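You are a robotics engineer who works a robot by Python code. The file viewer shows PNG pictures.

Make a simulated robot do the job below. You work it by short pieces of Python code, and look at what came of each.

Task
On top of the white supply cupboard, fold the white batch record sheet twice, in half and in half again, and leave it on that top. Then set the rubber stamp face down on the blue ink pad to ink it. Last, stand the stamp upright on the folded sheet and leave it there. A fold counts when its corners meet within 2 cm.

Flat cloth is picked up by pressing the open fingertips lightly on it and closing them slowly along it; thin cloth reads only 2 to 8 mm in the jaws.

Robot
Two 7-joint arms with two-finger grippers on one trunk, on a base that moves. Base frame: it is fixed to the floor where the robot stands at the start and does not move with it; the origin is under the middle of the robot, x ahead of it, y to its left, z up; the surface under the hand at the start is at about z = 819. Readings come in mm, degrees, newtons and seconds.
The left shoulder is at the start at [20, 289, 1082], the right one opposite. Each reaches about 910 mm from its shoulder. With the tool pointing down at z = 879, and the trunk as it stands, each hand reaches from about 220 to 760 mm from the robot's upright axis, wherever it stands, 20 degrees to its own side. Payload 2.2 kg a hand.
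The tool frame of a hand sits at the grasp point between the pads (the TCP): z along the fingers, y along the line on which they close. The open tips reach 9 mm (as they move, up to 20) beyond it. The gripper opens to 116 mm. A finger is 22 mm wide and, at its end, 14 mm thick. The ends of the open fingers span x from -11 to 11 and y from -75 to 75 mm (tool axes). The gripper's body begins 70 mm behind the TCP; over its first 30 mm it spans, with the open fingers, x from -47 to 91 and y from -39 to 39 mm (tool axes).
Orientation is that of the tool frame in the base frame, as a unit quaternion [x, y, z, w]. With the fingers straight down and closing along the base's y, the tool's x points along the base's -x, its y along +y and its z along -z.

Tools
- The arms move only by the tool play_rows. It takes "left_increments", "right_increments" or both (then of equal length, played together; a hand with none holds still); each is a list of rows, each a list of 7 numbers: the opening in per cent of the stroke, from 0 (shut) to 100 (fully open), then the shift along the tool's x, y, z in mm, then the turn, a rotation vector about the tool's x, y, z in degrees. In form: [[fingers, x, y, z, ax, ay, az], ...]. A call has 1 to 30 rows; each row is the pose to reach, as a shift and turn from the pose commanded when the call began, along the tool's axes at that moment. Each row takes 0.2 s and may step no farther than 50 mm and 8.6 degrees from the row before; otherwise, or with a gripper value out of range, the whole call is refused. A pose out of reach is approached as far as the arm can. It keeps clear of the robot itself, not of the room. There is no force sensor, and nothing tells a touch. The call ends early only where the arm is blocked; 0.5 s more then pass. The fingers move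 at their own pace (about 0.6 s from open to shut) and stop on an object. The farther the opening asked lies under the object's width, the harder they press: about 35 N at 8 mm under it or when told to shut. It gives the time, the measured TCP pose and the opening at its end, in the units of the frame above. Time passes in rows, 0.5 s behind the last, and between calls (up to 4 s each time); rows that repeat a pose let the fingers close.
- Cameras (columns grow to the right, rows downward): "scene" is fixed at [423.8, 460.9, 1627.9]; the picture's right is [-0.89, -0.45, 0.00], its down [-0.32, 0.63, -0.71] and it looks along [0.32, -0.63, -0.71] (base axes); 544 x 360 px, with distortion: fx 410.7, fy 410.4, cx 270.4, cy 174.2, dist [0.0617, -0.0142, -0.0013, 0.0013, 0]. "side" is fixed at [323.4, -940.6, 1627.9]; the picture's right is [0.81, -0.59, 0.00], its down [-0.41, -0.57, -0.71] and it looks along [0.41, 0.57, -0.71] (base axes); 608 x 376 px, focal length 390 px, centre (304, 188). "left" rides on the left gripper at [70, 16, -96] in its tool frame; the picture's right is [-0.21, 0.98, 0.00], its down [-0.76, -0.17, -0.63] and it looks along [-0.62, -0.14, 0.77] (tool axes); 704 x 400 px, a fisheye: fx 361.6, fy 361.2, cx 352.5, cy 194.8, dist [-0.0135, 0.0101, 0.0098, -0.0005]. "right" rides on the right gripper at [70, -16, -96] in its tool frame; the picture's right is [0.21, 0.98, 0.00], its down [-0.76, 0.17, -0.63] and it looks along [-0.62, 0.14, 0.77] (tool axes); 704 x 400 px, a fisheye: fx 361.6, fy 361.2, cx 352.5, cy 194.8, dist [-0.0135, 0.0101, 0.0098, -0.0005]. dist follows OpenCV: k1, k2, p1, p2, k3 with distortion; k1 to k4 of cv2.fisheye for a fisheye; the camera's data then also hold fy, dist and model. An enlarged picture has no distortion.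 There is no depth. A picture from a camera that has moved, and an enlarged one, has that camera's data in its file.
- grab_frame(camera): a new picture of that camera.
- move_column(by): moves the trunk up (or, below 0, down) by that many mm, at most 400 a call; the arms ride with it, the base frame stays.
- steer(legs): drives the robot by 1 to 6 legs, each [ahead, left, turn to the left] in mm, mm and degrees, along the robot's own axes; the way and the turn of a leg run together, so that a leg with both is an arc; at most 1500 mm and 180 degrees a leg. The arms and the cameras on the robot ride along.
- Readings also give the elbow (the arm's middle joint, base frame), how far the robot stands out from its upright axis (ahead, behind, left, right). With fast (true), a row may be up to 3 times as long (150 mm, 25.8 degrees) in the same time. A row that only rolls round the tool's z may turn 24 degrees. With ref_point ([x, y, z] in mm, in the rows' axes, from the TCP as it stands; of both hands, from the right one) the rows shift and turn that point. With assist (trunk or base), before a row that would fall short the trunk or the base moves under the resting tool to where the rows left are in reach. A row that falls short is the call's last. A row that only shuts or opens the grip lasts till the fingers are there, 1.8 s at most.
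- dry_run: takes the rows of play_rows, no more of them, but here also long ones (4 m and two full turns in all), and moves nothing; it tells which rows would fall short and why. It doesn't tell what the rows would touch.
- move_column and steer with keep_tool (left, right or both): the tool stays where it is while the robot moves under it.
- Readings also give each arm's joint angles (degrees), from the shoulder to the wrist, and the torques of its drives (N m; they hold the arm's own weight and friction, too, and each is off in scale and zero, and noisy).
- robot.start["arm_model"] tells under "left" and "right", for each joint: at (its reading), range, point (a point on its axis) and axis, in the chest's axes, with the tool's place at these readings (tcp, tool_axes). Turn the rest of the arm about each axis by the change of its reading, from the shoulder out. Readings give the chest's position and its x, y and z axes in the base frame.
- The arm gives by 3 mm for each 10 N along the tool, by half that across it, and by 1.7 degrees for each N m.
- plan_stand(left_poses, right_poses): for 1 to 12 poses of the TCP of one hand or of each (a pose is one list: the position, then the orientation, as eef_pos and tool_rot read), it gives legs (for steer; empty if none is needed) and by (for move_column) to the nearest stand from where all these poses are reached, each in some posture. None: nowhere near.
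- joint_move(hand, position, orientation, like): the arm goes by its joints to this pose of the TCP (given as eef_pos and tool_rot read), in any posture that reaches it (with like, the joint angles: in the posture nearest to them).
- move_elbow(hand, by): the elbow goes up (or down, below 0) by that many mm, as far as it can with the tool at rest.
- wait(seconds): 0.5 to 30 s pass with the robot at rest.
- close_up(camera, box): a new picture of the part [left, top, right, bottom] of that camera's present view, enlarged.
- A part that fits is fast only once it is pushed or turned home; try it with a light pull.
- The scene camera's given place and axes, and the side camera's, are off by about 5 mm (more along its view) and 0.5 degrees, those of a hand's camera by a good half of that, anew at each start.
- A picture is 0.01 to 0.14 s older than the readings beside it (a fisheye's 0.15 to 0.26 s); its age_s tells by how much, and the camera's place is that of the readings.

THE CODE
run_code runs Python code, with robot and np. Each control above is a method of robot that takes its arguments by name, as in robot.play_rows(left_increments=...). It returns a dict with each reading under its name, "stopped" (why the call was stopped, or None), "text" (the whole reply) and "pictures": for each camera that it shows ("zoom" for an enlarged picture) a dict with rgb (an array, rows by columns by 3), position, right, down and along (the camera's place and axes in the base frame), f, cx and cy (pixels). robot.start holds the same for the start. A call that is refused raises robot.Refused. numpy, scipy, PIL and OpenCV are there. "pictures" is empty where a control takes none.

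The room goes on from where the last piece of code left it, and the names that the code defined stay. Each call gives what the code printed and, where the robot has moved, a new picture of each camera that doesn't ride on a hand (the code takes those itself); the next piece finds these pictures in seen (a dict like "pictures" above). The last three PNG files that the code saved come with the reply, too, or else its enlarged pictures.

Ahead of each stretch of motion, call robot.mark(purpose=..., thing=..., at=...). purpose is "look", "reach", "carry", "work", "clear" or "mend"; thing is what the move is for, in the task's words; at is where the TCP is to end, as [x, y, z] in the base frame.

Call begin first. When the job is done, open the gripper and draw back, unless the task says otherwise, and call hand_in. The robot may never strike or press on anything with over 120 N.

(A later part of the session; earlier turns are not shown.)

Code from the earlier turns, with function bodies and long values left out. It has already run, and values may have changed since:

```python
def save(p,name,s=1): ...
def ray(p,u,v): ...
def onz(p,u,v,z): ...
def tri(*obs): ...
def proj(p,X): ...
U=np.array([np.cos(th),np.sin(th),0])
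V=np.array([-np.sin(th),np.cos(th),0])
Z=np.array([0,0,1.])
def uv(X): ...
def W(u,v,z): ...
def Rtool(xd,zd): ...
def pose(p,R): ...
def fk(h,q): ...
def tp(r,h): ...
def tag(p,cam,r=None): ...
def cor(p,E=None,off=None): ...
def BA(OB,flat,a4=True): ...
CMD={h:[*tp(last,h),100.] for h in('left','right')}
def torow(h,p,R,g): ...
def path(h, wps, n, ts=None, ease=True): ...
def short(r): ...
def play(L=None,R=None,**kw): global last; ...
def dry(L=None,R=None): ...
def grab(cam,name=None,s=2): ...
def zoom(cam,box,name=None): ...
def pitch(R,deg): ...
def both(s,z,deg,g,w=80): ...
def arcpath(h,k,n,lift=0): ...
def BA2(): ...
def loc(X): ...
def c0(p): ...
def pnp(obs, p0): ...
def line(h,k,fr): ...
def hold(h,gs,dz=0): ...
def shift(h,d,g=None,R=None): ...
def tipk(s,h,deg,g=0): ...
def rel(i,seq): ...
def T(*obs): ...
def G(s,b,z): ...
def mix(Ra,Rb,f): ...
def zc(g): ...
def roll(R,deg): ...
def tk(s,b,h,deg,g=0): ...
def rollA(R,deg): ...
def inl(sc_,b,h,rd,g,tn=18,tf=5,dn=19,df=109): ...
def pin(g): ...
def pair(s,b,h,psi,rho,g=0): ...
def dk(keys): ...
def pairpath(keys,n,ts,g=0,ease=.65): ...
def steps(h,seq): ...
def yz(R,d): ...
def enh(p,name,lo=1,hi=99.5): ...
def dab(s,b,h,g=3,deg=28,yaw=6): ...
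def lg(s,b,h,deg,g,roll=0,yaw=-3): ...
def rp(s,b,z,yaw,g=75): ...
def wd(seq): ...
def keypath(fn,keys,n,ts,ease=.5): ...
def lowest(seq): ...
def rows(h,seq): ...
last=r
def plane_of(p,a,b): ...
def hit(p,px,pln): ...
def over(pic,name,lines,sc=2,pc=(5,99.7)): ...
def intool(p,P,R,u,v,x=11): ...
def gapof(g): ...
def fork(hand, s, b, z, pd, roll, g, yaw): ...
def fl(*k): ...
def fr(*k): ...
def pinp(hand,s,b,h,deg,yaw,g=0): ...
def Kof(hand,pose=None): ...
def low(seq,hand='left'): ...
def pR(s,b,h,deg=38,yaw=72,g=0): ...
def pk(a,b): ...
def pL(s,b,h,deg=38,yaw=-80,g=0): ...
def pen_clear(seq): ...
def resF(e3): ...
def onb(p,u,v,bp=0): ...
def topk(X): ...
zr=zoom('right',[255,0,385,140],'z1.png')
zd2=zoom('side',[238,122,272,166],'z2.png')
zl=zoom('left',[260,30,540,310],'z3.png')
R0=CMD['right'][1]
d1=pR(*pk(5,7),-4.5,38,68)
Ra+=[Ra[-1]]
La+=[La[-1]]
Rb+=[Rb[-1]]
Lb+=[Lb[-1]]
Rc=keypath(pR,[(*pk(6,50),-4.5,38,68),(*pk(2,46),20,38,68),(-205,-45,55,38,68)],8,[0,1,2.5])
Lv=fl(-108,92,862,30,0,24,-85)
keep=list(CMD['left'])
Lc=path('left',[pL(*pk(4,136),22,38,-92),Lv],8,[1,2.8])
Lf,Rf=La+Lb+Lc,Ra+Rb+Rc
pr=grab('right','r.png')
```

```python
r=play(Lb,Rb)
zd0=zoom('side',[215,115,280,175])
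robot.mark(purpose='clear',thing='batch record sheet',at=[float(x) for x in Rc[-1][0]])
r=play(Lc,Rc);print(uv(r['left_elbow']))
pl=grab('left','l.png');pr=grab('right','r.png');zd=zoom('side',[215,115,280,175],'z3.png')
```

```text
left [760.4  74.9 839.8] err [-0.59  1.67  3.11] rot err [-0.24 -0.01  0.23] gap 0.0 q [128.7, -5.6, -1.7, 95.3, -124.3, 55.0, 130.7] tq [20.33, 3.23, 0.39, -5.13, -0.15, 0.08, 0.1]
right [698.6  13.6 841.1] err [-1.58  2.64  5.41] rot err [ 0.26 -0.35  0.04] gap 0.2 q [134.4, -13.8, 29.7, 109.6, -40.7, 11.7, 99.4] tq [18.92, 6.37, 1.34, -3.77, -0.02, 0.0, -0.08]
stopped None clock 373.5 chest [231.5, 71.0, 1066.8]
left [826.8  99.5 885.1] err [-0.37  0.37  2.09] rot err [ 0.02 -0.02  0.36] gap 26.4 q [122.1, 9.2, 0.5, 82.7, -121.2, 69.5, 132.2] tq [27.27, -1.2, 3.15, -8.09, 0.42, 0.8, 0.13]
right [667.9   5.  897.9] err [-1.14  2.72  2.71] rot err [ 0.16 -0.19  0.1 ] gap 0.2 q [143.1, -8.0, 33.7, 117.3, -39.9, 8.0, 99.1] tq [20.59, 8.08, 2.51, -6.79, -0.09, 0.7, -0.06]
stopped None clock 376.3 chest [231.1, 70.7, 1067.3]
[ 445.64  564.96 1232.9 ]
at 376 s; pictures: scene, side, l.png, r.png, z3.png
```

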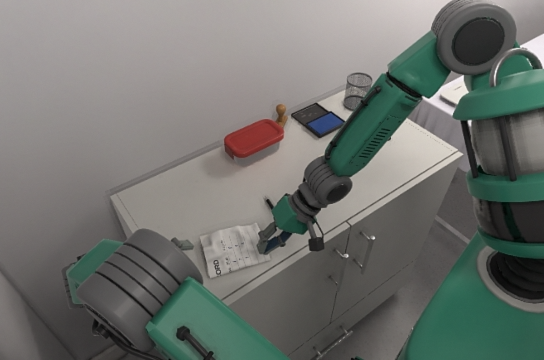

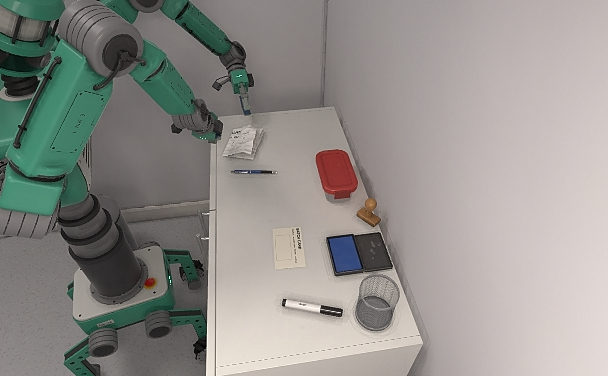

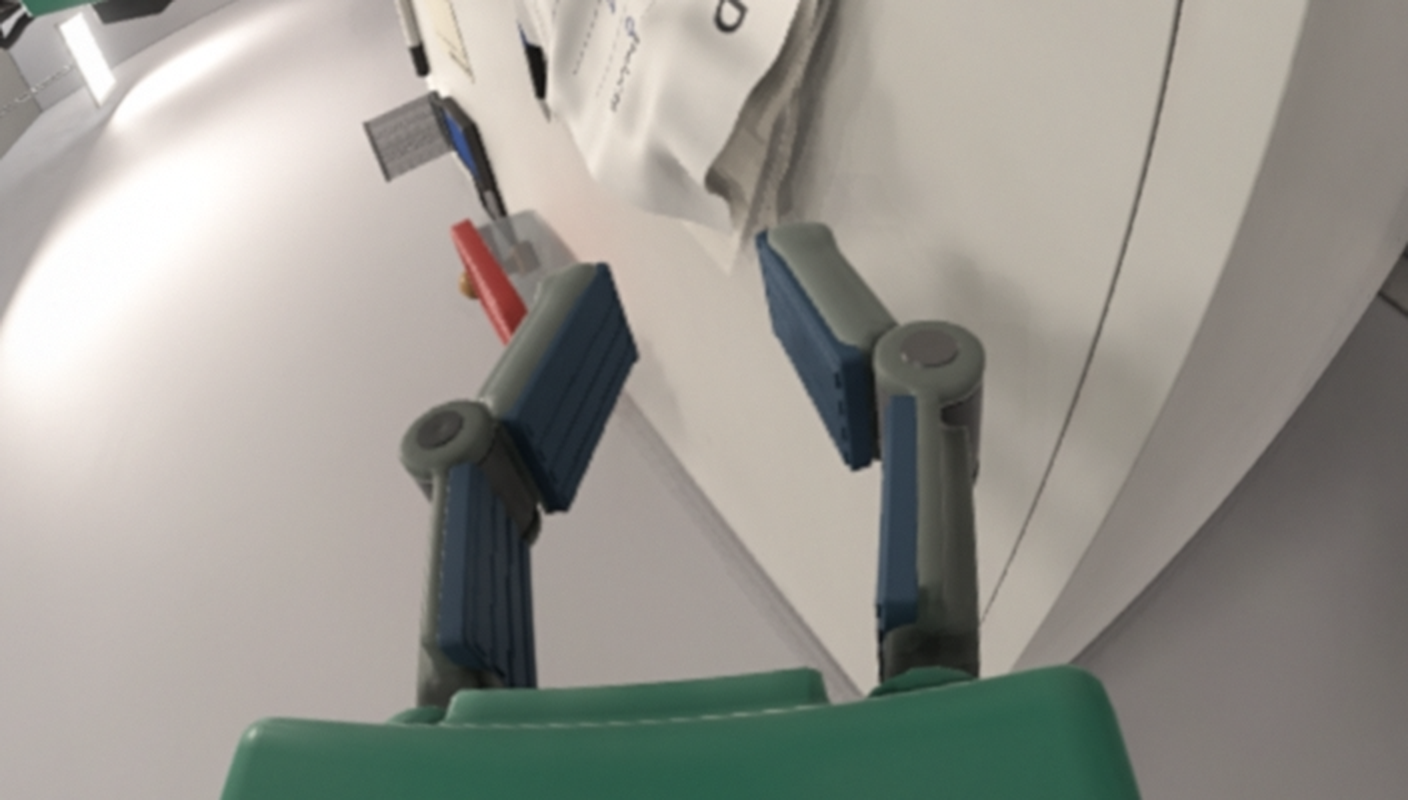

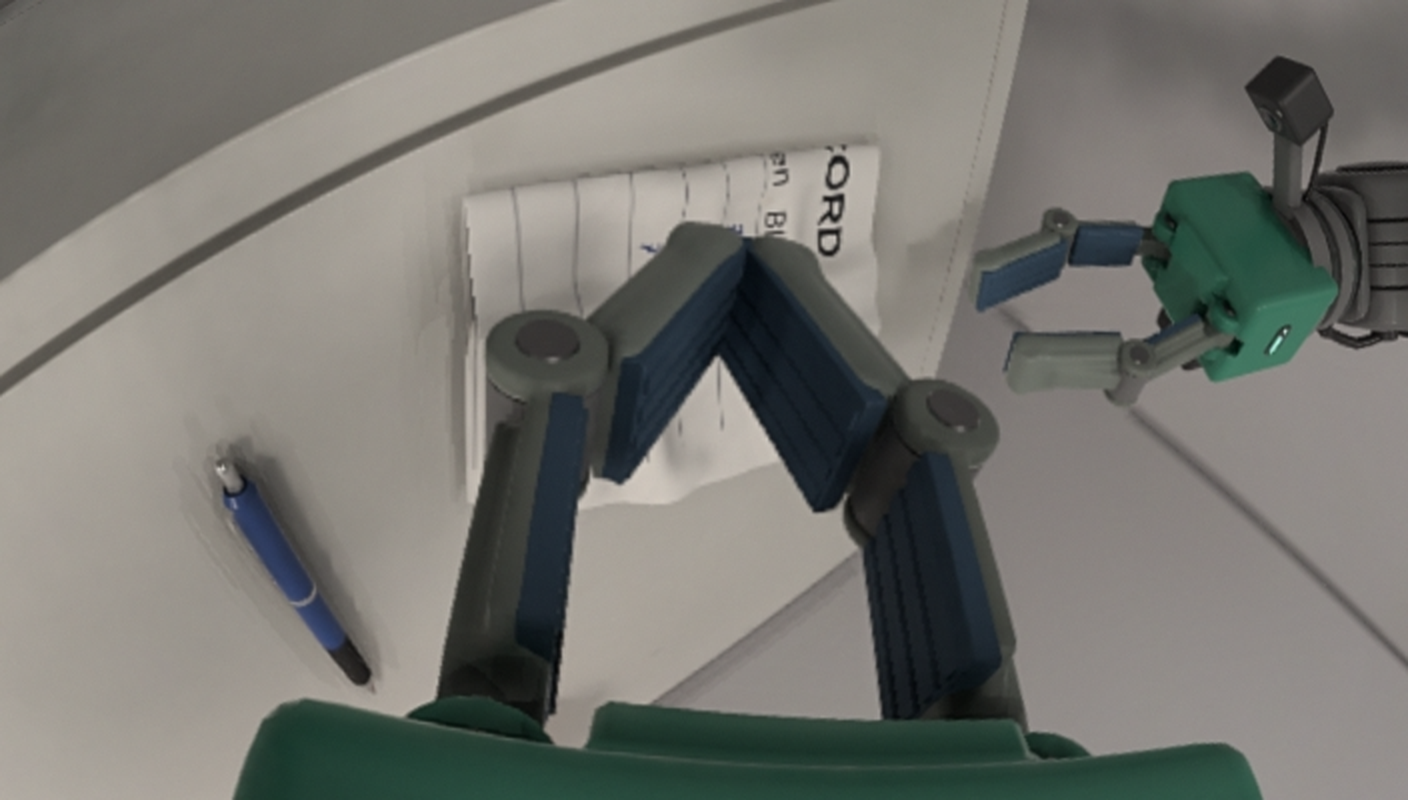

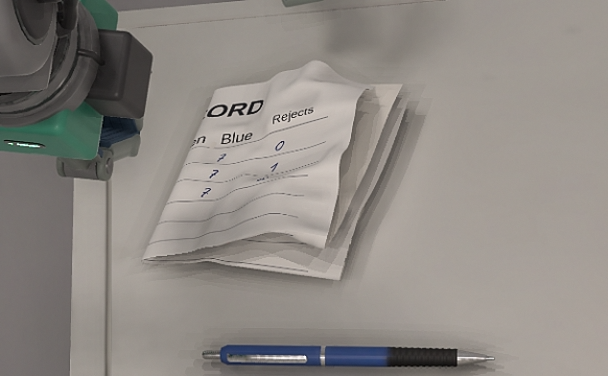

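```python
zl=zoom('left',[320,50,420,150],'z1.png')
zd2=zoom('side',[238,122,272,166],'z2.png')
zs=zoom('scene',[195,215,265,282],'z3.png')
```

```text
at 376 s; pictures: z1.png, z2.png, z3.png
```

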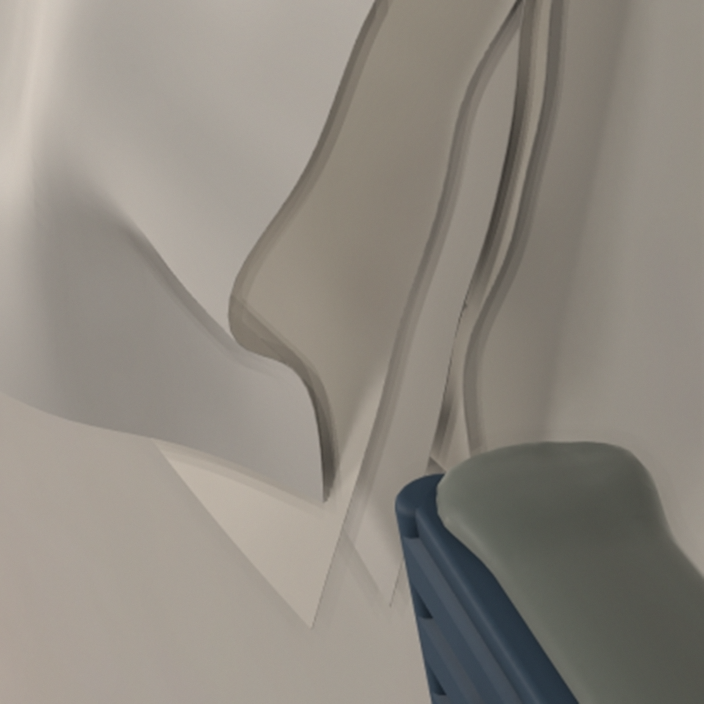

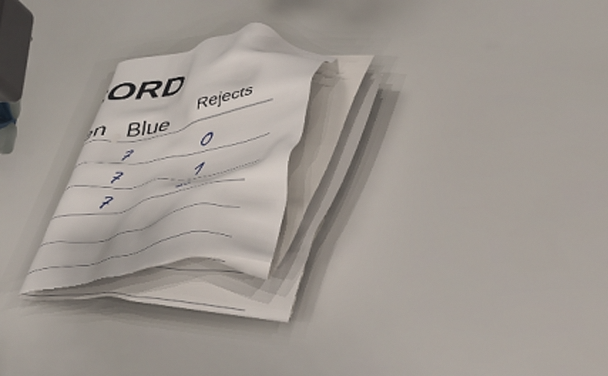

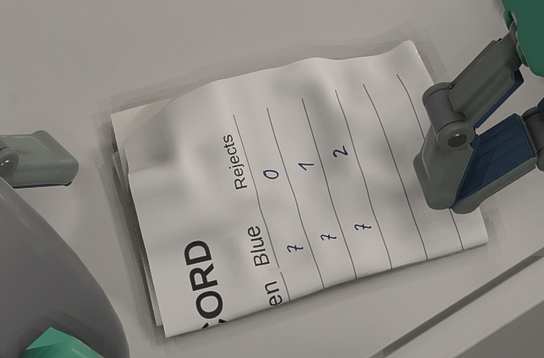

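```python
zs2=zoom('scene',[196,228,220,252],'z1.png')
print('L2',T((zl,312,629),(zd2,375,55),(zs,110,114)))
print('L3',T((zl,390,607),(zd2,386,78)))
print('L1',T((zl,323,502),(zd2,338,57)),T((zl,323,502),(zs,125,137)))
print('ridge',T((zl,230,318),(zd2,257,22),(zs,129,174)))
print('tubeU',T((zd2,266,279),(zs,413,41)))
print('tubeL',loc(onz(c0(zd2),289,323,821)),loc(onz(c0(pr),468/2,503/2,821)))
print('L4',loc(onz(c0(zs),112,152,820.5)))
print('foldR',T((zd2,21,294),(zs,487,243)),'foldL',T((zd2,117,63),(zs,165,336)))
```

```text
L2 (array([-53.26,  28.12, 838.92]), [1.0, 0.7, 0.9])
L3 (array([-49.42,  24.45, 829.6 ]), [0.7, 0.7])
L1 (array([-67.25,  30.41, 837.98]), [0.2, 0.2]) (array([-67.52,  30.6 , 838.06]), [0.4, 0.4])
ridge (array([-95.12,  43.9 , 850.38]), [0.5, 1.5, 1.3])
tubeU (array([-110.35,  -98.66,  839.59]), [2.0, 2.0])
tubeL [-106.   -104.58  821.  ] [-109.74  -97.39  821.  ]
L4 [-59.02  33.98 820.5 ]
foldR (array([-201.15,  -64.01,  818.91]), [0.3, 0.3]) foldL (array([-152.29,   68.2 ,  821.79]), [0.3, 0.3])
at 376 s; pictures: z1.png
```

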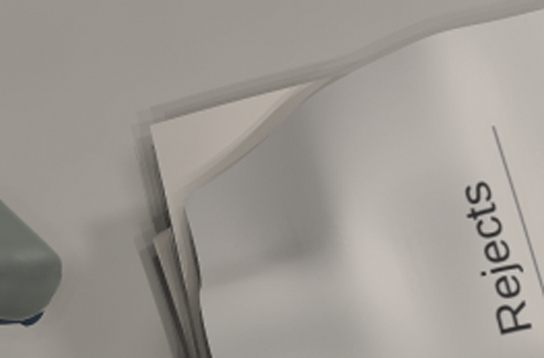

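```python
O=np.array([-202.5,-66.]);ea=np.array([.933,-.36]);eb=np.array([.36,.933])
bR=[1,14,26,38,50,62];bL=[74,86,98,110,122,134]
Ra=keypath(pR,[(-205,-45,55,38,68),(*pk(4,2),26,38,69),(*pk(6,bR[0]),6,38,69)],7,[0,1.5,2.5])
La=path('left',[pL(*pk(8,125),42,40,-92,8),pL(*pk(5,80),24,38,-94),pL(*pk(6,bL[0]),7,38,-94)],7,[1,2.1,2.9])
def walk(f,bs,hp,yaw):
    S=[]
    for i,b in enumerate(bs):
        if i: S+=[f(*pk(6,bs[i-1]),8,38,yaw),f(*pk(6,b),8,38,yaw)]
        S+=[f(*pk(6,b),hp,38,yaw)]*2
    return S
Rw=walk(pR,bR,-8,69);Lw=walk(pL,bL,-7,-94)
print(len(Rw),steps('left',La),steps('right',Ra),low(La));r=dry(La+Lw,Ra+Rw)
if 'every row is in reach' in r['text'] and steps('left',La)[0]<49:
    robot.mark(purpose='work',thing='batch record sheet',at=[float(x) for x in Rw[-1][0]])
    r=play(La+Lw,Ra+Rw)
    pl=grab('left','l.png');pr=grab('right','r.png');zd=zoom('side',[215,115,280,175],'z3.png')
```

```text
22 (np.float64(33.1), np.float64(8.8)) (np.float64(10.2), np.float64(0.3)) [36, 39, 41, 31, 21, 12, 6]
every row is in reach
Traceback (most recent call last):
  File "code140", line 15, in <module>
    r=play(La+Lw,Ra+Rw)
  File "code11", line 31, in play
    r=robot.play_rows(**a,**kw);last=r
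Refused: row 2 steps farther than a row can; nothing moved
at 376 s; pictures: scene, side
```

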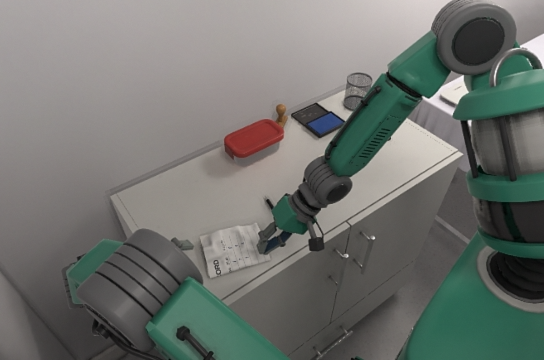

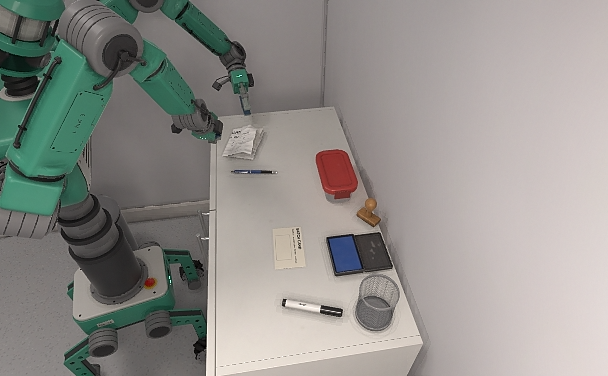

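```python
Ra=keypath(pR,[(-205,-45,55,38,68),(*pk(4,2),26,38,69),(*pk(6,bR[0]),6,38,69)],8,[0,1.5,2.5])
La=path('left',[pL(*pk(8,125),42,42,-92,8),pL(*pk(5,80),24,38,-94),pL(*pk(6,bL[0]),7,38,-94)],8,[1.1,2.1,2.9])
print(steps('left',La),low(La))
if steps('left',La)[1]<8.5:
    robot.mark(purpose='work',thing='batch record sheet',at=[float(x) for x in Rw[-1][0]])
    r=play(La+Lw,Ra+Rw)
    pl=grab('left','l.png');pr=grab('right','r.png');zd=zoom('side',[215,115,280,175],'z3.png')
```

```text
(np.float64(26.9), np.float64(7.5)) [35, 38, 41, 38, 27, 18, 11, 6]
left [763.4  78.  841.4] err [-0.16 -0.38  8.21] rot err [-0.39 -0.44  0.15] gap 0.0 q [128.0, -5.1, -1.9, 93.9, -125.9, 56.1, 130.1] tq [18.11, 1.85, 0.31, -3.36, -0.45, -0.36, 0.22]
right [710.1  24.  842.1] err [-0.49  1.62  9.91] rot err [ 0.23 -0.42  0.05] gap 0.2 q [132.1, -13.2, 31.3, 106.2, -41.3, 8.9, 98.2] tq [16.05, 3.82, -0.04, -0.28, -0.11, -0.96, -0.1]
stopped None clock 382.6 chest [229.6, 71.9, 1067.1]
at 383 s; pictures: scene, side, l.png, r.png, z3.png
```

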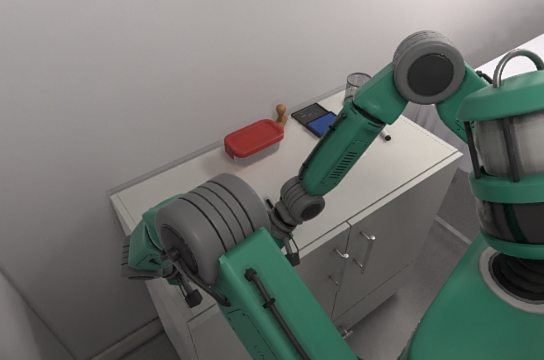

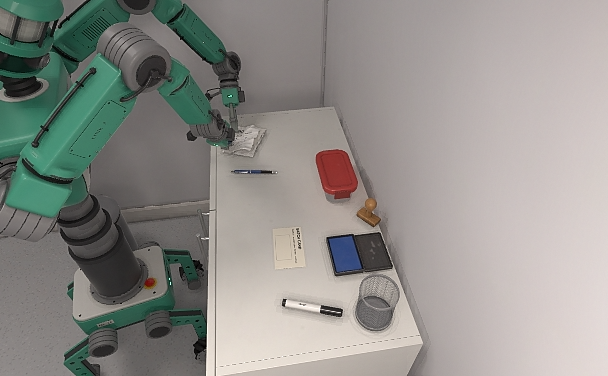

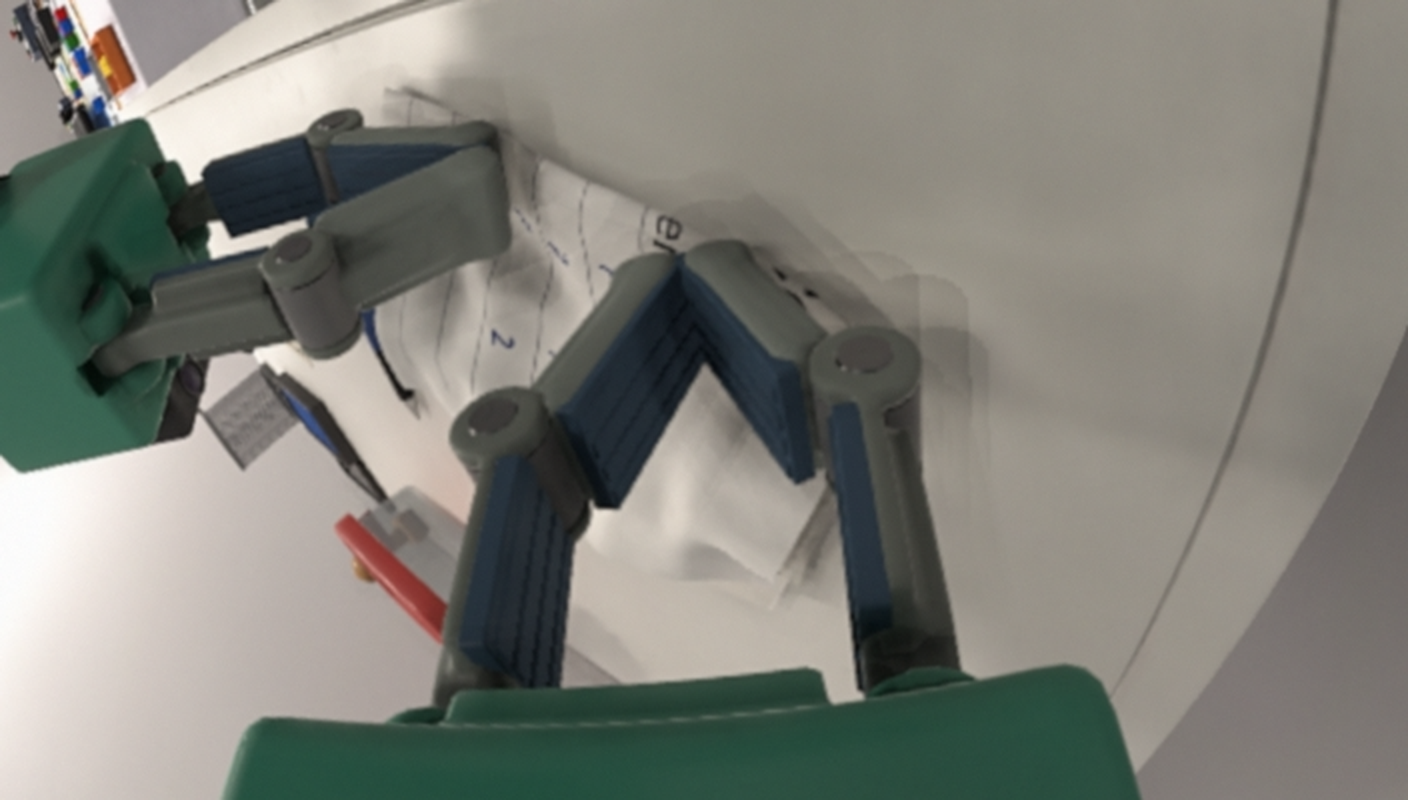

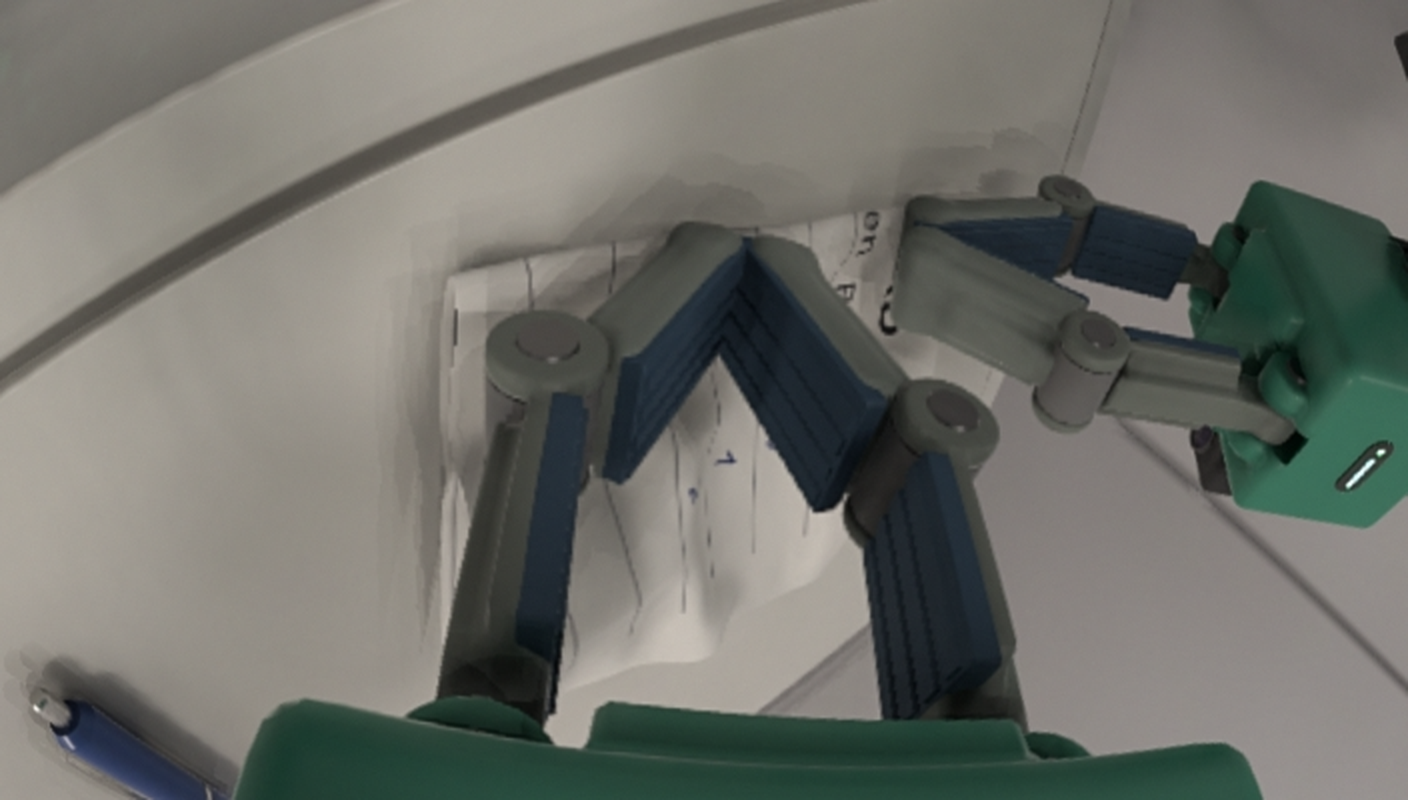

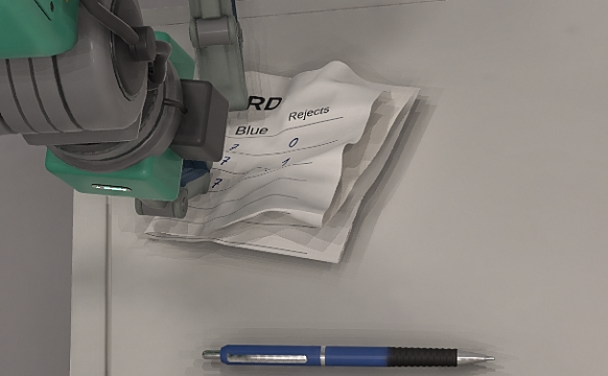

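```python
Rc=keypath(pR,[(*pk(6,62),-8,38,69),(*pk(3,58),20,38,69),(-205,-45,55,38,69)],8,[0,1,2.5])
Lv=fl(-104,100,866,30,0,24,-85)
Lc=path('left',[pL(*pk(3,138),24,38,-94),Lv],8,[1,2.8])
print(steps('left',Lc))
robot.mark(purpose='clear',thing='batch record sheet',at=[float(x) for x in Rc[-1][0]])
r=play(Lc,Rc);print(uv(r['left_elbow']))
zl=zoom('left',[300,30,430,160],'z1.png')
zd2=zoom('side',[238,118,274,164],'z2.png')
zs=zoom('scene',[190,215,262,284],'z3.png')
```

```text
(np.float64(20.9), np.float64(6.0))
left [832.9 104.9 888.8] err [-1.07 -0.05  1.79] rot err [-0.15 -0.06  0.26] gap 26.7 q [121.9, 9.9, 0.1, 81.3, -122.1, 70.7, 133.0] tq [27.94, -0.95, 3.08, -7.2, 0.44, 0.89, 0.07]
right [667.2   4.4 898.1] err [-1.87  2.15  2.91] rot err [-0.02  0.03  0.19] gap 0.2 q [142.2, -6.6, 34.3, 117.0, -40.2, 6.8, 97.4] tq [20.4, 8.67, 2.73, -6.17, -0.16, 0.79, -0.04]
stopped None clock 385.2 chest [231.2, 71.4, 1067.2]
[ 441.9   567.72 1231.4 ]
at 385 s; pictures: scene, side, z1.png, z2.png, z3.png
```

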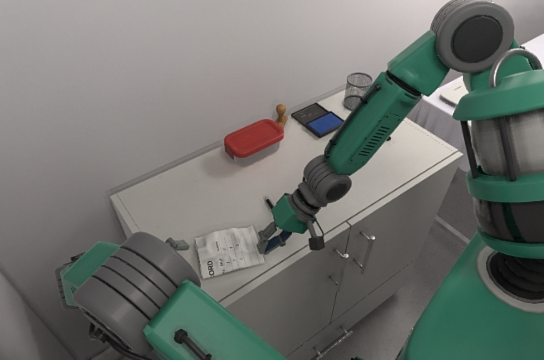

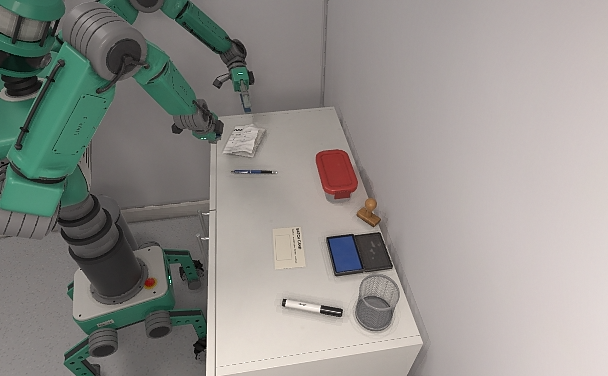

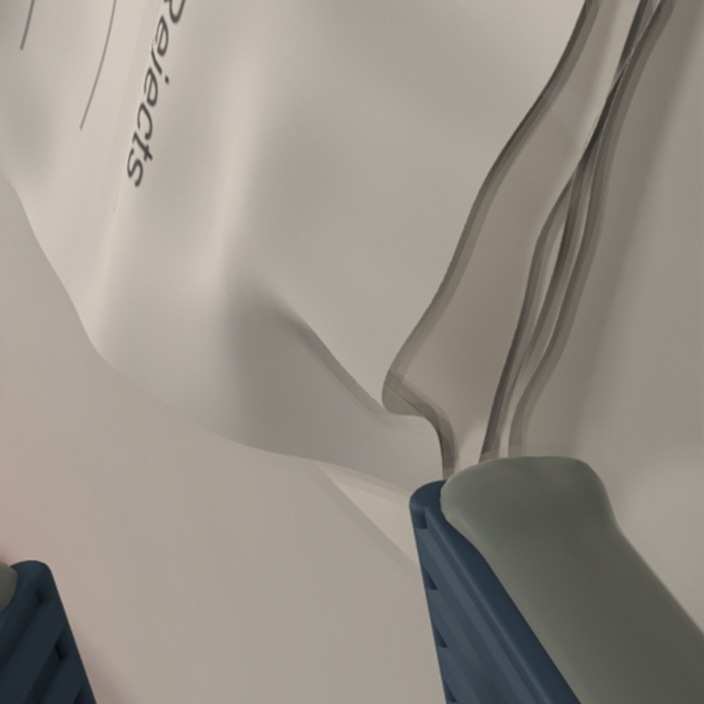

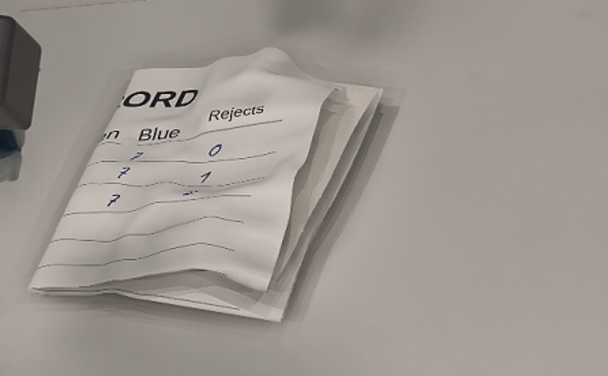

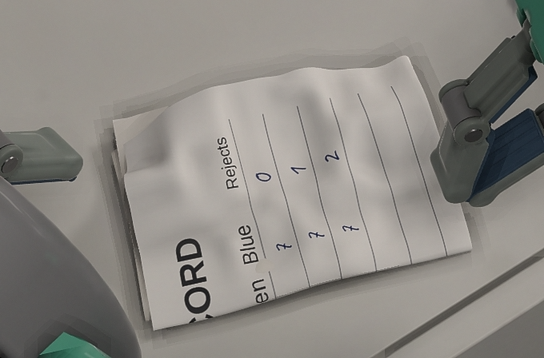

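```python
zs2=zoom('scene',[190,230,212,250],'z1.png')
zd3=zoom('side',[252,120,272,136],'z2.png')
print('tubeU',T((zd2,267,291),(zs,408,56)))
print('tubeL',loc(onz(c0(zd2),281,322,820.5)))
print('foldR',T((zd2,28,289),(zs,472,251)),'foldL',T((zd2,134,69),(zs,153,330)))
print('ridge',T((zl,382,398),(zd2,270,47),(zs,125,174)))
print('L2',T((zd2,378,88),(zs,113,121)))
```

```text
tubeU (array([-107.04,  -87.6 ,  833.77]), [1.4, 1.4])
tubeL [-104.63  -92.39  820.5 ]
foldR (array([-198.84,  -49.05,  818.94]), [0.3, 0.3]) foldL (array([-144.12,   81.33,  823.05]), [0.2, 0.2])
ridge (array([-85.92,  53.7 , 846.2 ]), [1.4, 2.2, 0.9])
L2 (array([-46.06,  37.11, 829.53]), [0.4, 0.4])
at 385 s; pictures: z1.png, z2.png
```

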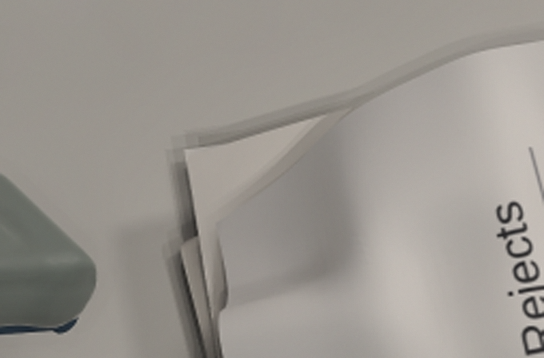

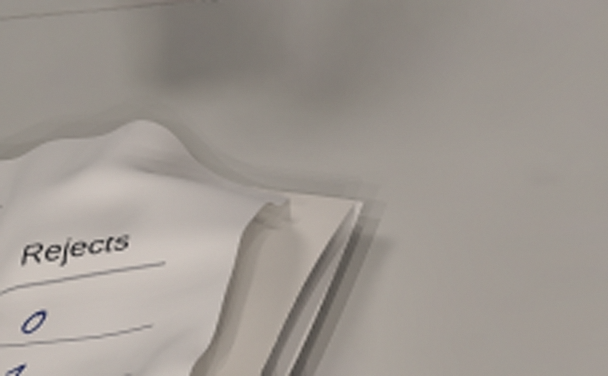

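```python
c1_=T((zd3,288,199),(zs2,216,226));c2_=T((zd3,354,200),(zs2,185,150));print(c1_,c2_)
c3_=loc(onz(c0(zd3),362,202,828));c4_=loc(onz(c0(zs2),181,243,820));print(c3_,c4_)
Cs=[c1_[0],c2_[0],c3_,c4_]
for i in range(4):
    for j in range(i+1,4): print(i+1,j+1,round(np.linalg.norm(Cs[i]-Cs[j]),1),round(np.linalg.norm((Cs[i]-Cs[j])[:2]),1))
```

```text
(array([-59.75,  40.89, 829.02]), [0.0, 0.0]) (array([-45.77,  36.95, 829.74]), [0.5, 0.5])
[-44.47  37.72 828.  ] [-52.74  44.09 820.  ]
1 2 14.5 14.5
1 3 15.6 15.6
1 4 11.9 7.7
2 3 2.3 1.5
2 4 13.9 10.0
3 4 13.2 10.4
at 385 s; pictures: none, as the robot has not moved
```

```python
sa=zoom('side',[345,188,395,232],'z1.png')
sb=zoom('scene',[268,96,350,146],'z2.png')
sc_=zoom('side',[305,140,410,335],'z3.png')
```

```text
at 385 s; pictures: z1.png, z2.png, z3.png
```

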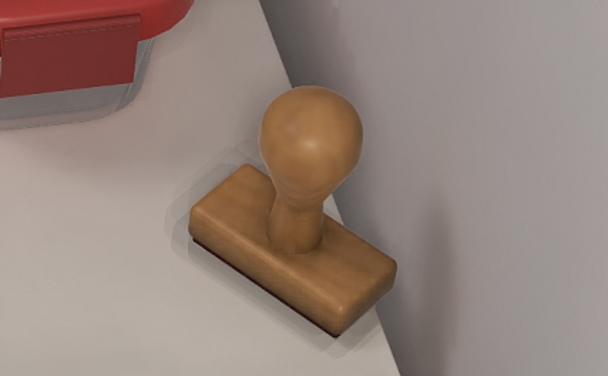

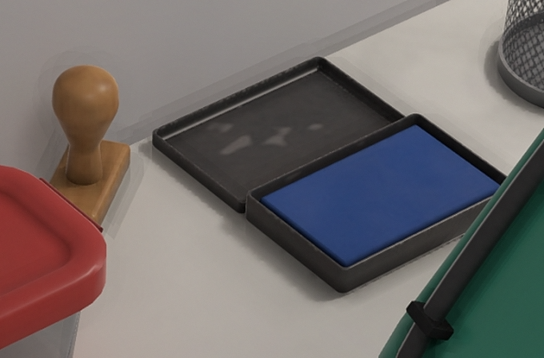

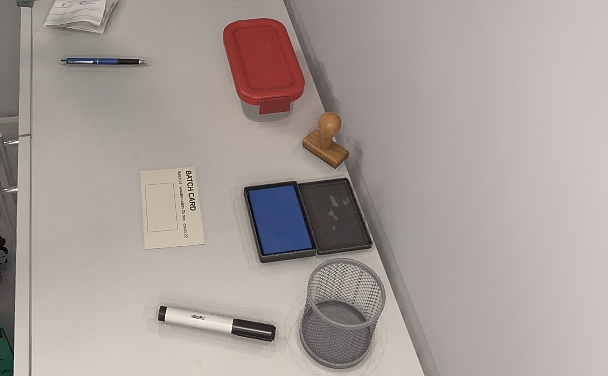

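```python
sp=zoom('side',[320,226,398,284],'z1.png')
def TU(*obs):
    X,e=tri(*[(c0(p),u,v) for p,u,v in obs]);return uv(X).round(1),e
print('ball',TU((sa,311,136),(sb,86,97)))
qa=c0(sa);print('f',qa['f'],'dist',np.linalg.norm(W(985,-61,880)-qa['position']),'d',103*np.linalg.norm(W(985,-61,880)-qa['position'])/qa['f'])
print('neck',50*np.linalg.norm(W(985,-61,850)-qa['position'])/qa['f'])
print('neckbase',TU((sa,297,236),(sb,84,174)))
print('corner far',TU((sa,396,262),(sb,129,146)))
for z in(819,):
    print('bottom',[uv(onz(qa,u,v,z)).round(1) for u,v in[(193,240),(336,338)]])
for z in(834,837):
    print(z,[uv(onz(qa,u,v,z)).round(1) for u,v in[(247,164),(190,208),(341,306),(397,262)]])
```

```text
ball (array([990. , -60.9, 879.4]), [0.1, 0.1])
f 3330.0 dist 1023.1210329038789 d 31.64608600273259
neck 15.691808131048582
neckbase (array([991. , -61.6, 834. ]), [0.2, 0.2])
corner far (array([1004.6,  -89.8,  839.4]), [11.0, 11.0])
bottom [array([963.3, -45.2, 819. ]), array([996. , -91.8, 819. ])]
834 [array([984. , -29.7, 834. ]), array([961.1, -44.5, 834. ]), array([995.8, -91.5, 834. ]), array([1018.2,  -77.5,  834. ])]
837 [array([982.9, -32.2, 837. ]), array([960.1, -47. , 837. ]), array([994.6, -93.8, 837. ]), array([1017. ,  -79.9,  837. ])]
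at 385 s; pictures: z1.png
```

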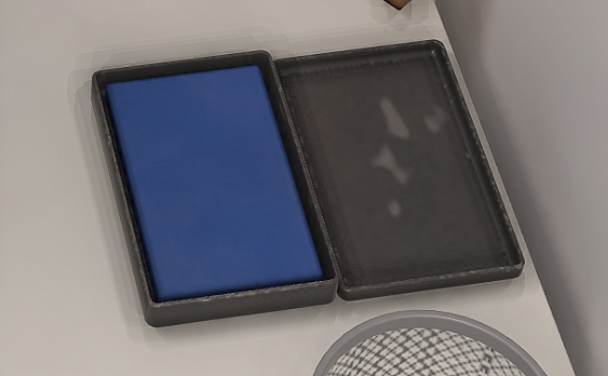

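```python
print('front-left',TU((sp,106,82),(sb,345,263)))
print('back-left',TU((sp,258,65),(sb,260,199)))
print('back-right',TU((sp,322,277),(sb,415,124)))
print('front-right',TU((sp,158,300),(sb,500,186)))
print('rim FL',TU((sp,93,73),(sb,347,270)),'rim BL',TU((sp,269,51),(sb,247,194)),'rim BR',TU((sp,337,281),(sb,417,113)))
print('lid',TU((sp,441,41),(sb,154,132)),TU((sp,523,262),(sb,321,57)))
q=c0(sc_)
print('table back edge',[uv(onz(q,u,v,819)).round(1) for u,v in[(287,0),(322,105),(385,280),(420,372)]])
print('box',[uv(onz(q,u,v,878)).round(1) for u,v in[(243,99),(303,88),(280,20),(224,30)]],[uv(onz(q,u,v,868)).round(1) for u,v in[(243,99),(303,88)]])
print('box clip',TU((sa,141,15),(sb,45,182)),TU((sa,3,30),(sb,103,232)))
print('cup',uv(onz(q,337,333,819)))
print(robot.start['arm_model']['right'][-1] if isinstance(robot.start['arm_model']['right'],list) else robot.start['arm_model']['right'])
```

```text
front-left (array([ 867.5, -116.3,  832.6]), [0.4, 0.4])
back-left (array([ 928.4, -117.8,  831.2]), [0.2, 0.2])
back-right (array([ 926.5, -216.4,  831. ]), [0.9, 0.9])
front-right (array([ 865.6, -214.8,  830.8]), [1.6, 1.6])
rim FL (array([ 862.7, -112.5,  834. ]), [0.1, 0.1]) rim BL (array([ 933.6, -113.6,  833.3]), [0.1, 0.1]) rim BR (array([ 930.4, -220.8,  833.6]), [0.6, 0.6])
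lid (array([1004.7, -115.8,  826.4]), [0.1, 0.1]) (array([1001.5, -221.7,  827.2]), [0.3, 0.3])
table back edge [array([1027. ,  282.9,  819. ]), array([1013.4,   29.1,  819. ]), array([1003.1, -268.7,  819. ]), array([1001.1, -384.9,  819. ])]
box [array([885.6,   5.8, 878. ]), array([973.6,  12. , 878. ]), array([979.3, 163.7, 878. ]), array([889.1, 155.6, 878. ])] [array([888.1,  15.3, 868. ]), array([977.3,  21.7, 868. ])]
box clip (array([950.6,  -5. , 881.7]), [1.3, 1.3]) (array([907. ,  -3.3, 881.6]), [1.0, 1.0])
cup [ 925.07 -324.43  819.  ]
{'at': [165.62, -0.84, -3.02, 104.43, 1.77, -61.11, -3.56], 'range': [[-66.0, 170.0], [-23.0, 147.0], [-147.0, 147.0], [2.0, 144.0], [-164.0, 164.0], [-115.0, 115.0], [-172.0, 172.0]], 'point': [[16.2, -214.7, 1.3], [16.2, -287.6, 1.4], [42.9, -285.9, 107.2], [135.6, -283.6, 346.6], [244.8, -289.5, 322.7], [445.2, -302.1, 213.6], [445.5, -302.2, 158.6]], 'axis': [[0.0, -1.0, 0.0009], [0.9695, -0.0002, -0.2449], [0.2449, 0.0155, 0.9694], [0.0476, 0.9985, -0.0279], [0.8768, -0.0551, -0.4777], [-0.0623, -0.9981, 0.0008], [0.0061, -0.0012, -1.0]], 'slides': [False, False, False, False, False, False, False], 'tcp': [446.4, -302.4, 5.9], 'tool_axes': [[-1.0, 0.0001, -0.0061], [0.0001, 1.0, -0.0012], [0.0061, -0.0012, -1.0]]}
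at 385 s; pictures: none, as the robot has not moved
```

```python
def st(u,v,z,psi,g,pit=30):
    d=np.cos(np.radians(psi))*U+np.sin(np.radians(psi))*V
    zt=np.sin(np.radians(pit))*d-np.cos(np.radians(pit))*Z
    return (W(u,v,z),Rtool(-d,zt),g)
print(uv(CMD['right'][0]))
Pg=st(960,-61,932,2,48)
R0=CMD['right'][1]
Rs=path('right',[(W(660,215,950),mix(R0,Pg[1],.25),12),(W(850,-10,975),mix(R0,Pg[1],.85),40),Pg],19,[1,3.2,4.4])
print(steps('right',Rs),low(Rs))
rest=[st(990,-61,880,2,48),st(985,-66,925,0,20),st(897,-166,925,-28,20),st(897,-166,890,-28,20),st(897,-166,935,-28,20),st(780,100,960,10,20),st(675,335,930,34,20),st(675,335,882,34,20)]
r=dry(R=Rs+rest)
```

```text
[603.43 289.02 895.19]
(np.float64(45.3), np.float64(4.0)) [61, 70, 81, 93, 102, 107, 112, 116, 120, 124, 127, 129, 131, 128, 121, 112, 104, 97, 91]
every row is in reach
at 385 s; pictures: scene, side
```

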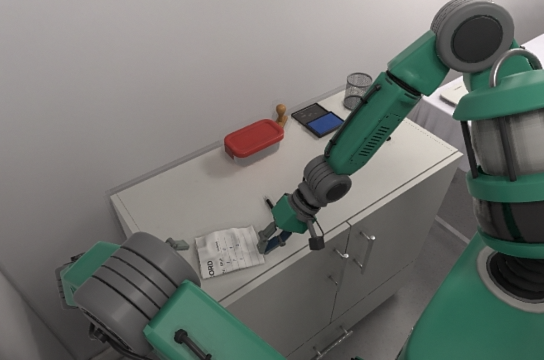

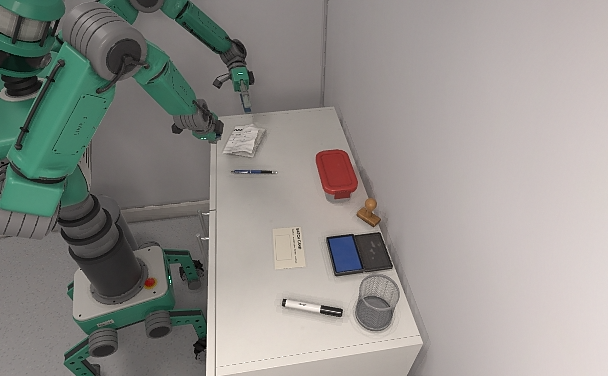

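```python
robot.mark(purpose='reach',thing='rubber stamp',at=[float(x) for x in W(990,-61,880)])
r=play(R=Rs);print(uv(r['right_elbow']))
pr=grab('right','r.png');sa=zoom('side',[330,165,405,235],'z1.png');sb=zoom('scene',[255,75,345,150],'z2.png')
```

```text
left [832.1 104.1 888.8] err [-1.87 -0.85  1.79] rot err [0.02 0.02 0.21] gap 26.7 q [122.0, 9.9, 0.1, 81.5, -122.1, 70.6, 132.9] tq [27.13, -0.07, 3.17, -8.17, 0.4, 0.88, 0.07]
right [ 839.2 -467.8  933.6] err [-1.84 -0.92  1.6 ] rot err [-0.04 -0.08 -0.15] gap 57.2 q [124.3, 25.0, 28.8, 71.7, -62.9, -39.6, 40.3] tq [30.91, -3.56, 5.06, -8.04, -0.33, 0.46, 0.06]
stopped None clock 389.9 chest [232.6, 68.7, 1068.2]
[ 564.82 -201.95 1232.6 ]
at 390 s; pictures: scene, side, r.png, z1.png, z2.png
```

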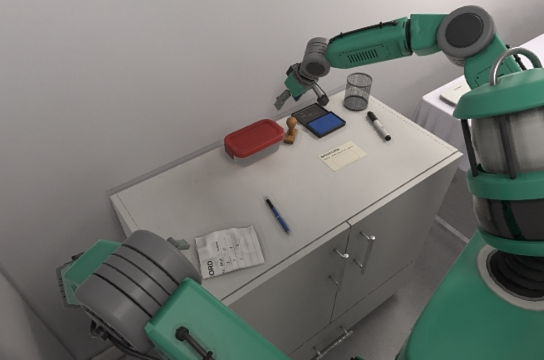

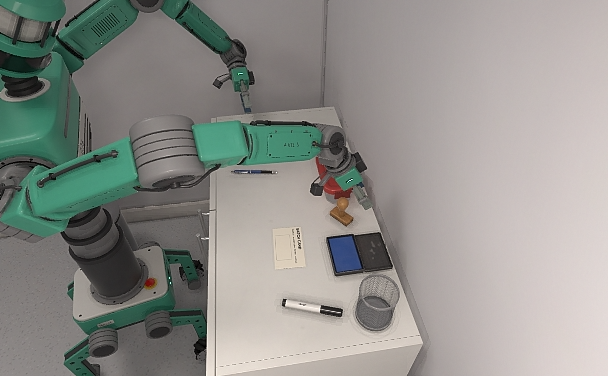

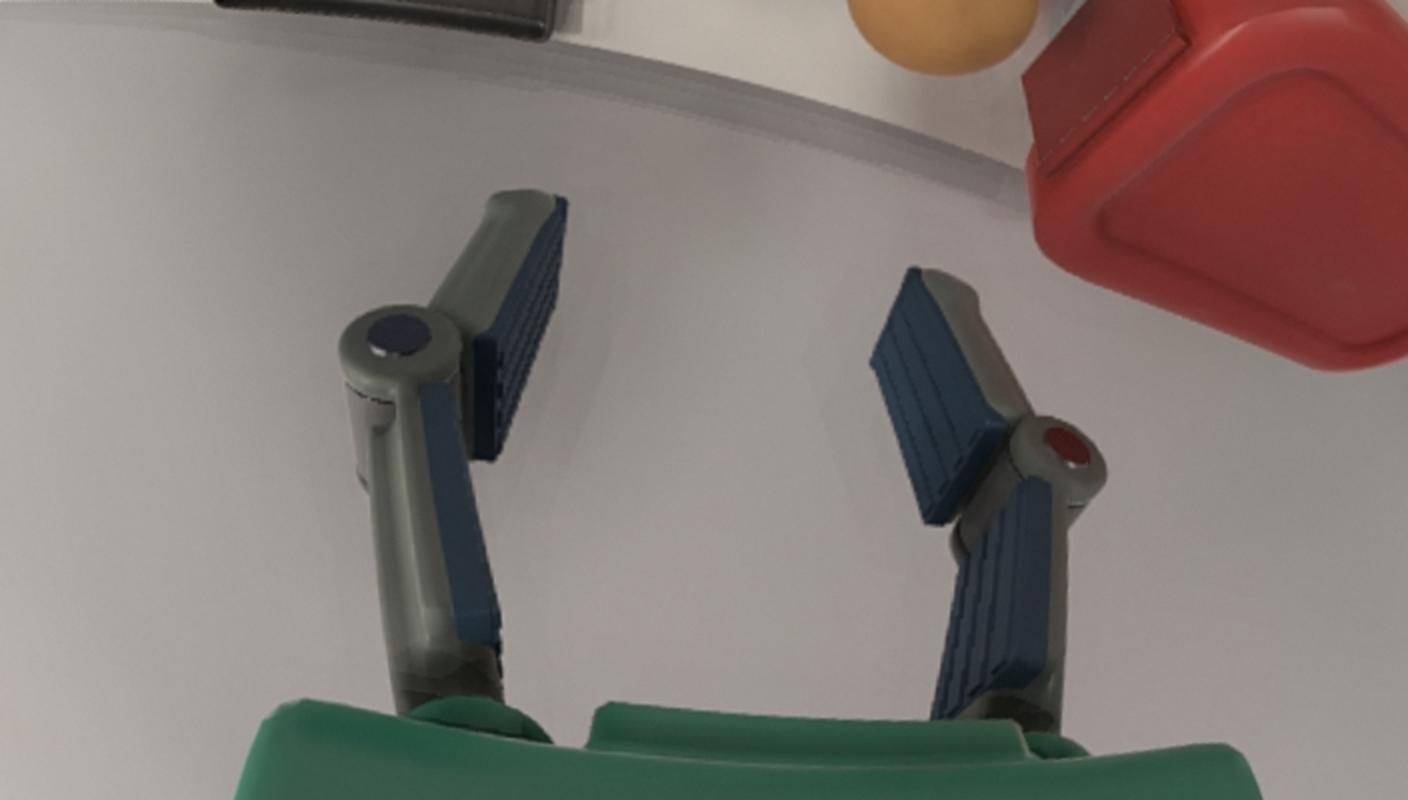

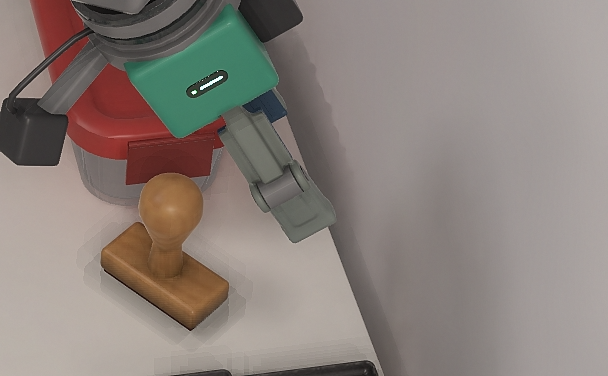

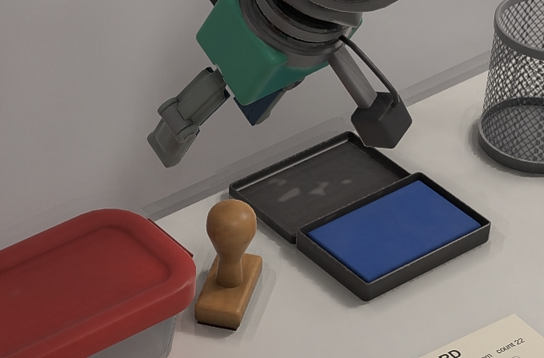

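```python
print('ball',TU((sa,171,205),(sb,231,222)))
qa=c0(sa)
print('base top',[uv(onz(qa,u,v,834)).round(1) for u,v in[(138,221),(101,248),(193,307),(229,283)]])
print('bottom',[uv(onz(qa,u,v,819)).round(1) for u,v in[(104,271),(191,330)]])
print('clip',TU((sa,213,142),(sb,154,217)),TU((sa,128,144),(sb,194,256)))
print('pad',uv(onz(c0(sb),368,282,832)),uv(onz(c0(sb),417,180,831)))
print('tcp',uv(tp(last,'right')[0]))
s1=grab('side');import time
print(np.abs(s1['rgb'][190:232,322:362].astype(float)-seen['side']['rgb'][190:232,322:362]).mean())
Pr,Rr=tp(last,'right')
print('camera housing',[uv(Pr+Rr.apply(x)).round() for x in [(91,2,-80),(91,-34,-80),(55,2,-80),(91,2,-115)]])
```

```text
ball (array([919.7, -45.1, 879.7]), [0.9, 0.9])
base top [array([913.2, -13. , 834. ]), array([890.6, -27.6, 834. ]), array([926.3, -73.2, 834. ]), array([947.8, -61.4, 834. ])]
bottom [array([892.3, -30.1, 819. ]), array([925.9, -75.4, 819. ])]
clip (array([950.4,  -8.9, 881.5]), [1.1, 1.1]) (array([907. ,  -4.3, 881.9]), [0.4, 0.4])
pad [ 866.9  -115.61  832.  ] [ 927.91 -215.77  831.  ]
tcp [958.73 -62.62 933.6 ]
0.8152777777777778
camera housing [array([840., -64., 957.]), array([ 841., -100.,  957.]), array([871., -63., 975.]), array([822., -65., 987.])]
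at 390 s; pictures: none, as the robot has not moved
```

```python
S=np.array([919.7,-45.1,879.7]);psi=70;pit=25
zt=st(0,0,0,psi,0,pit)[1].apply([0,0,1])
Pg=(W(*S)-50*zt,st(0,0,0,psi,0,pit)[1],43)
Rs=path('right',[st(935,-66,940,36,45,27),Pg],11,[1,2])
print(uv(Pg[0]),steps('right',Rs),low(Rs))
rest=[st(*S,psi,43,pit),st(915,-60,925,66,20,pit),st(897,-166,925,38,20,pit),st(897,-166,890,38,20,pit),st(897,-166,935,38,20,pit),st(780,100,960,70,20,pit),st(675,335,930,103,20,pit),st(675,335,882,103,20,pit)]
r=dry(R=Rs+rest)
if 'every row is in reach' in r['text'] and steps('right',Rs)[1]<8.6:
    robot.mark(purpose='reach',thing='rubber stamp',at=[float(x) for x in W(*S)])
    r=play(R=Rs);print(uv(r['right_elbow']))
    pr=grab('right','r.png');sa=zoom('side',[310,165,385,235],'z1.png');sb=zoom('scene',[255,75,345,150],'z2.png')
```

```text
[912.47 -64.96 925.02] (np.float64(5.9), np.float64(8.2)) [93, 95, 97, 99, 99, 99, 97, 94, 90, 87, 85]
every row is in reach
left [831.9 103.7 888.9] err [-2.07 -1.25  1.89] rot err [0.02 0.02 0.21] gap 26.7 q [122.1, 9.9, 0.1, 81.5, -122.1, 70.7, 132.9] tq [27.0, -0.24, 3.17, -7.61, 0.42, 0.88, 0.12]
right [ 793.6 -451.7  924. ] err [-2.81 -1.63 -1.02] rot err [ 0.21 -0.64  0.16] gap 48.9 q [111.5, 40.4, 56.3, 63.7, -47.7, -62.3, -49.0] tq [29.82, -2.8, 8.18, -4.23, 0.26, 0.31, -0.03]
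stopped None clock 393.0 chest [231.0, 69.7, 1066.4]
[ 563.94 -278.42 1161.2 ]
at 393 s; pictures: scene, side, r.png, z1.png, z2.png
```

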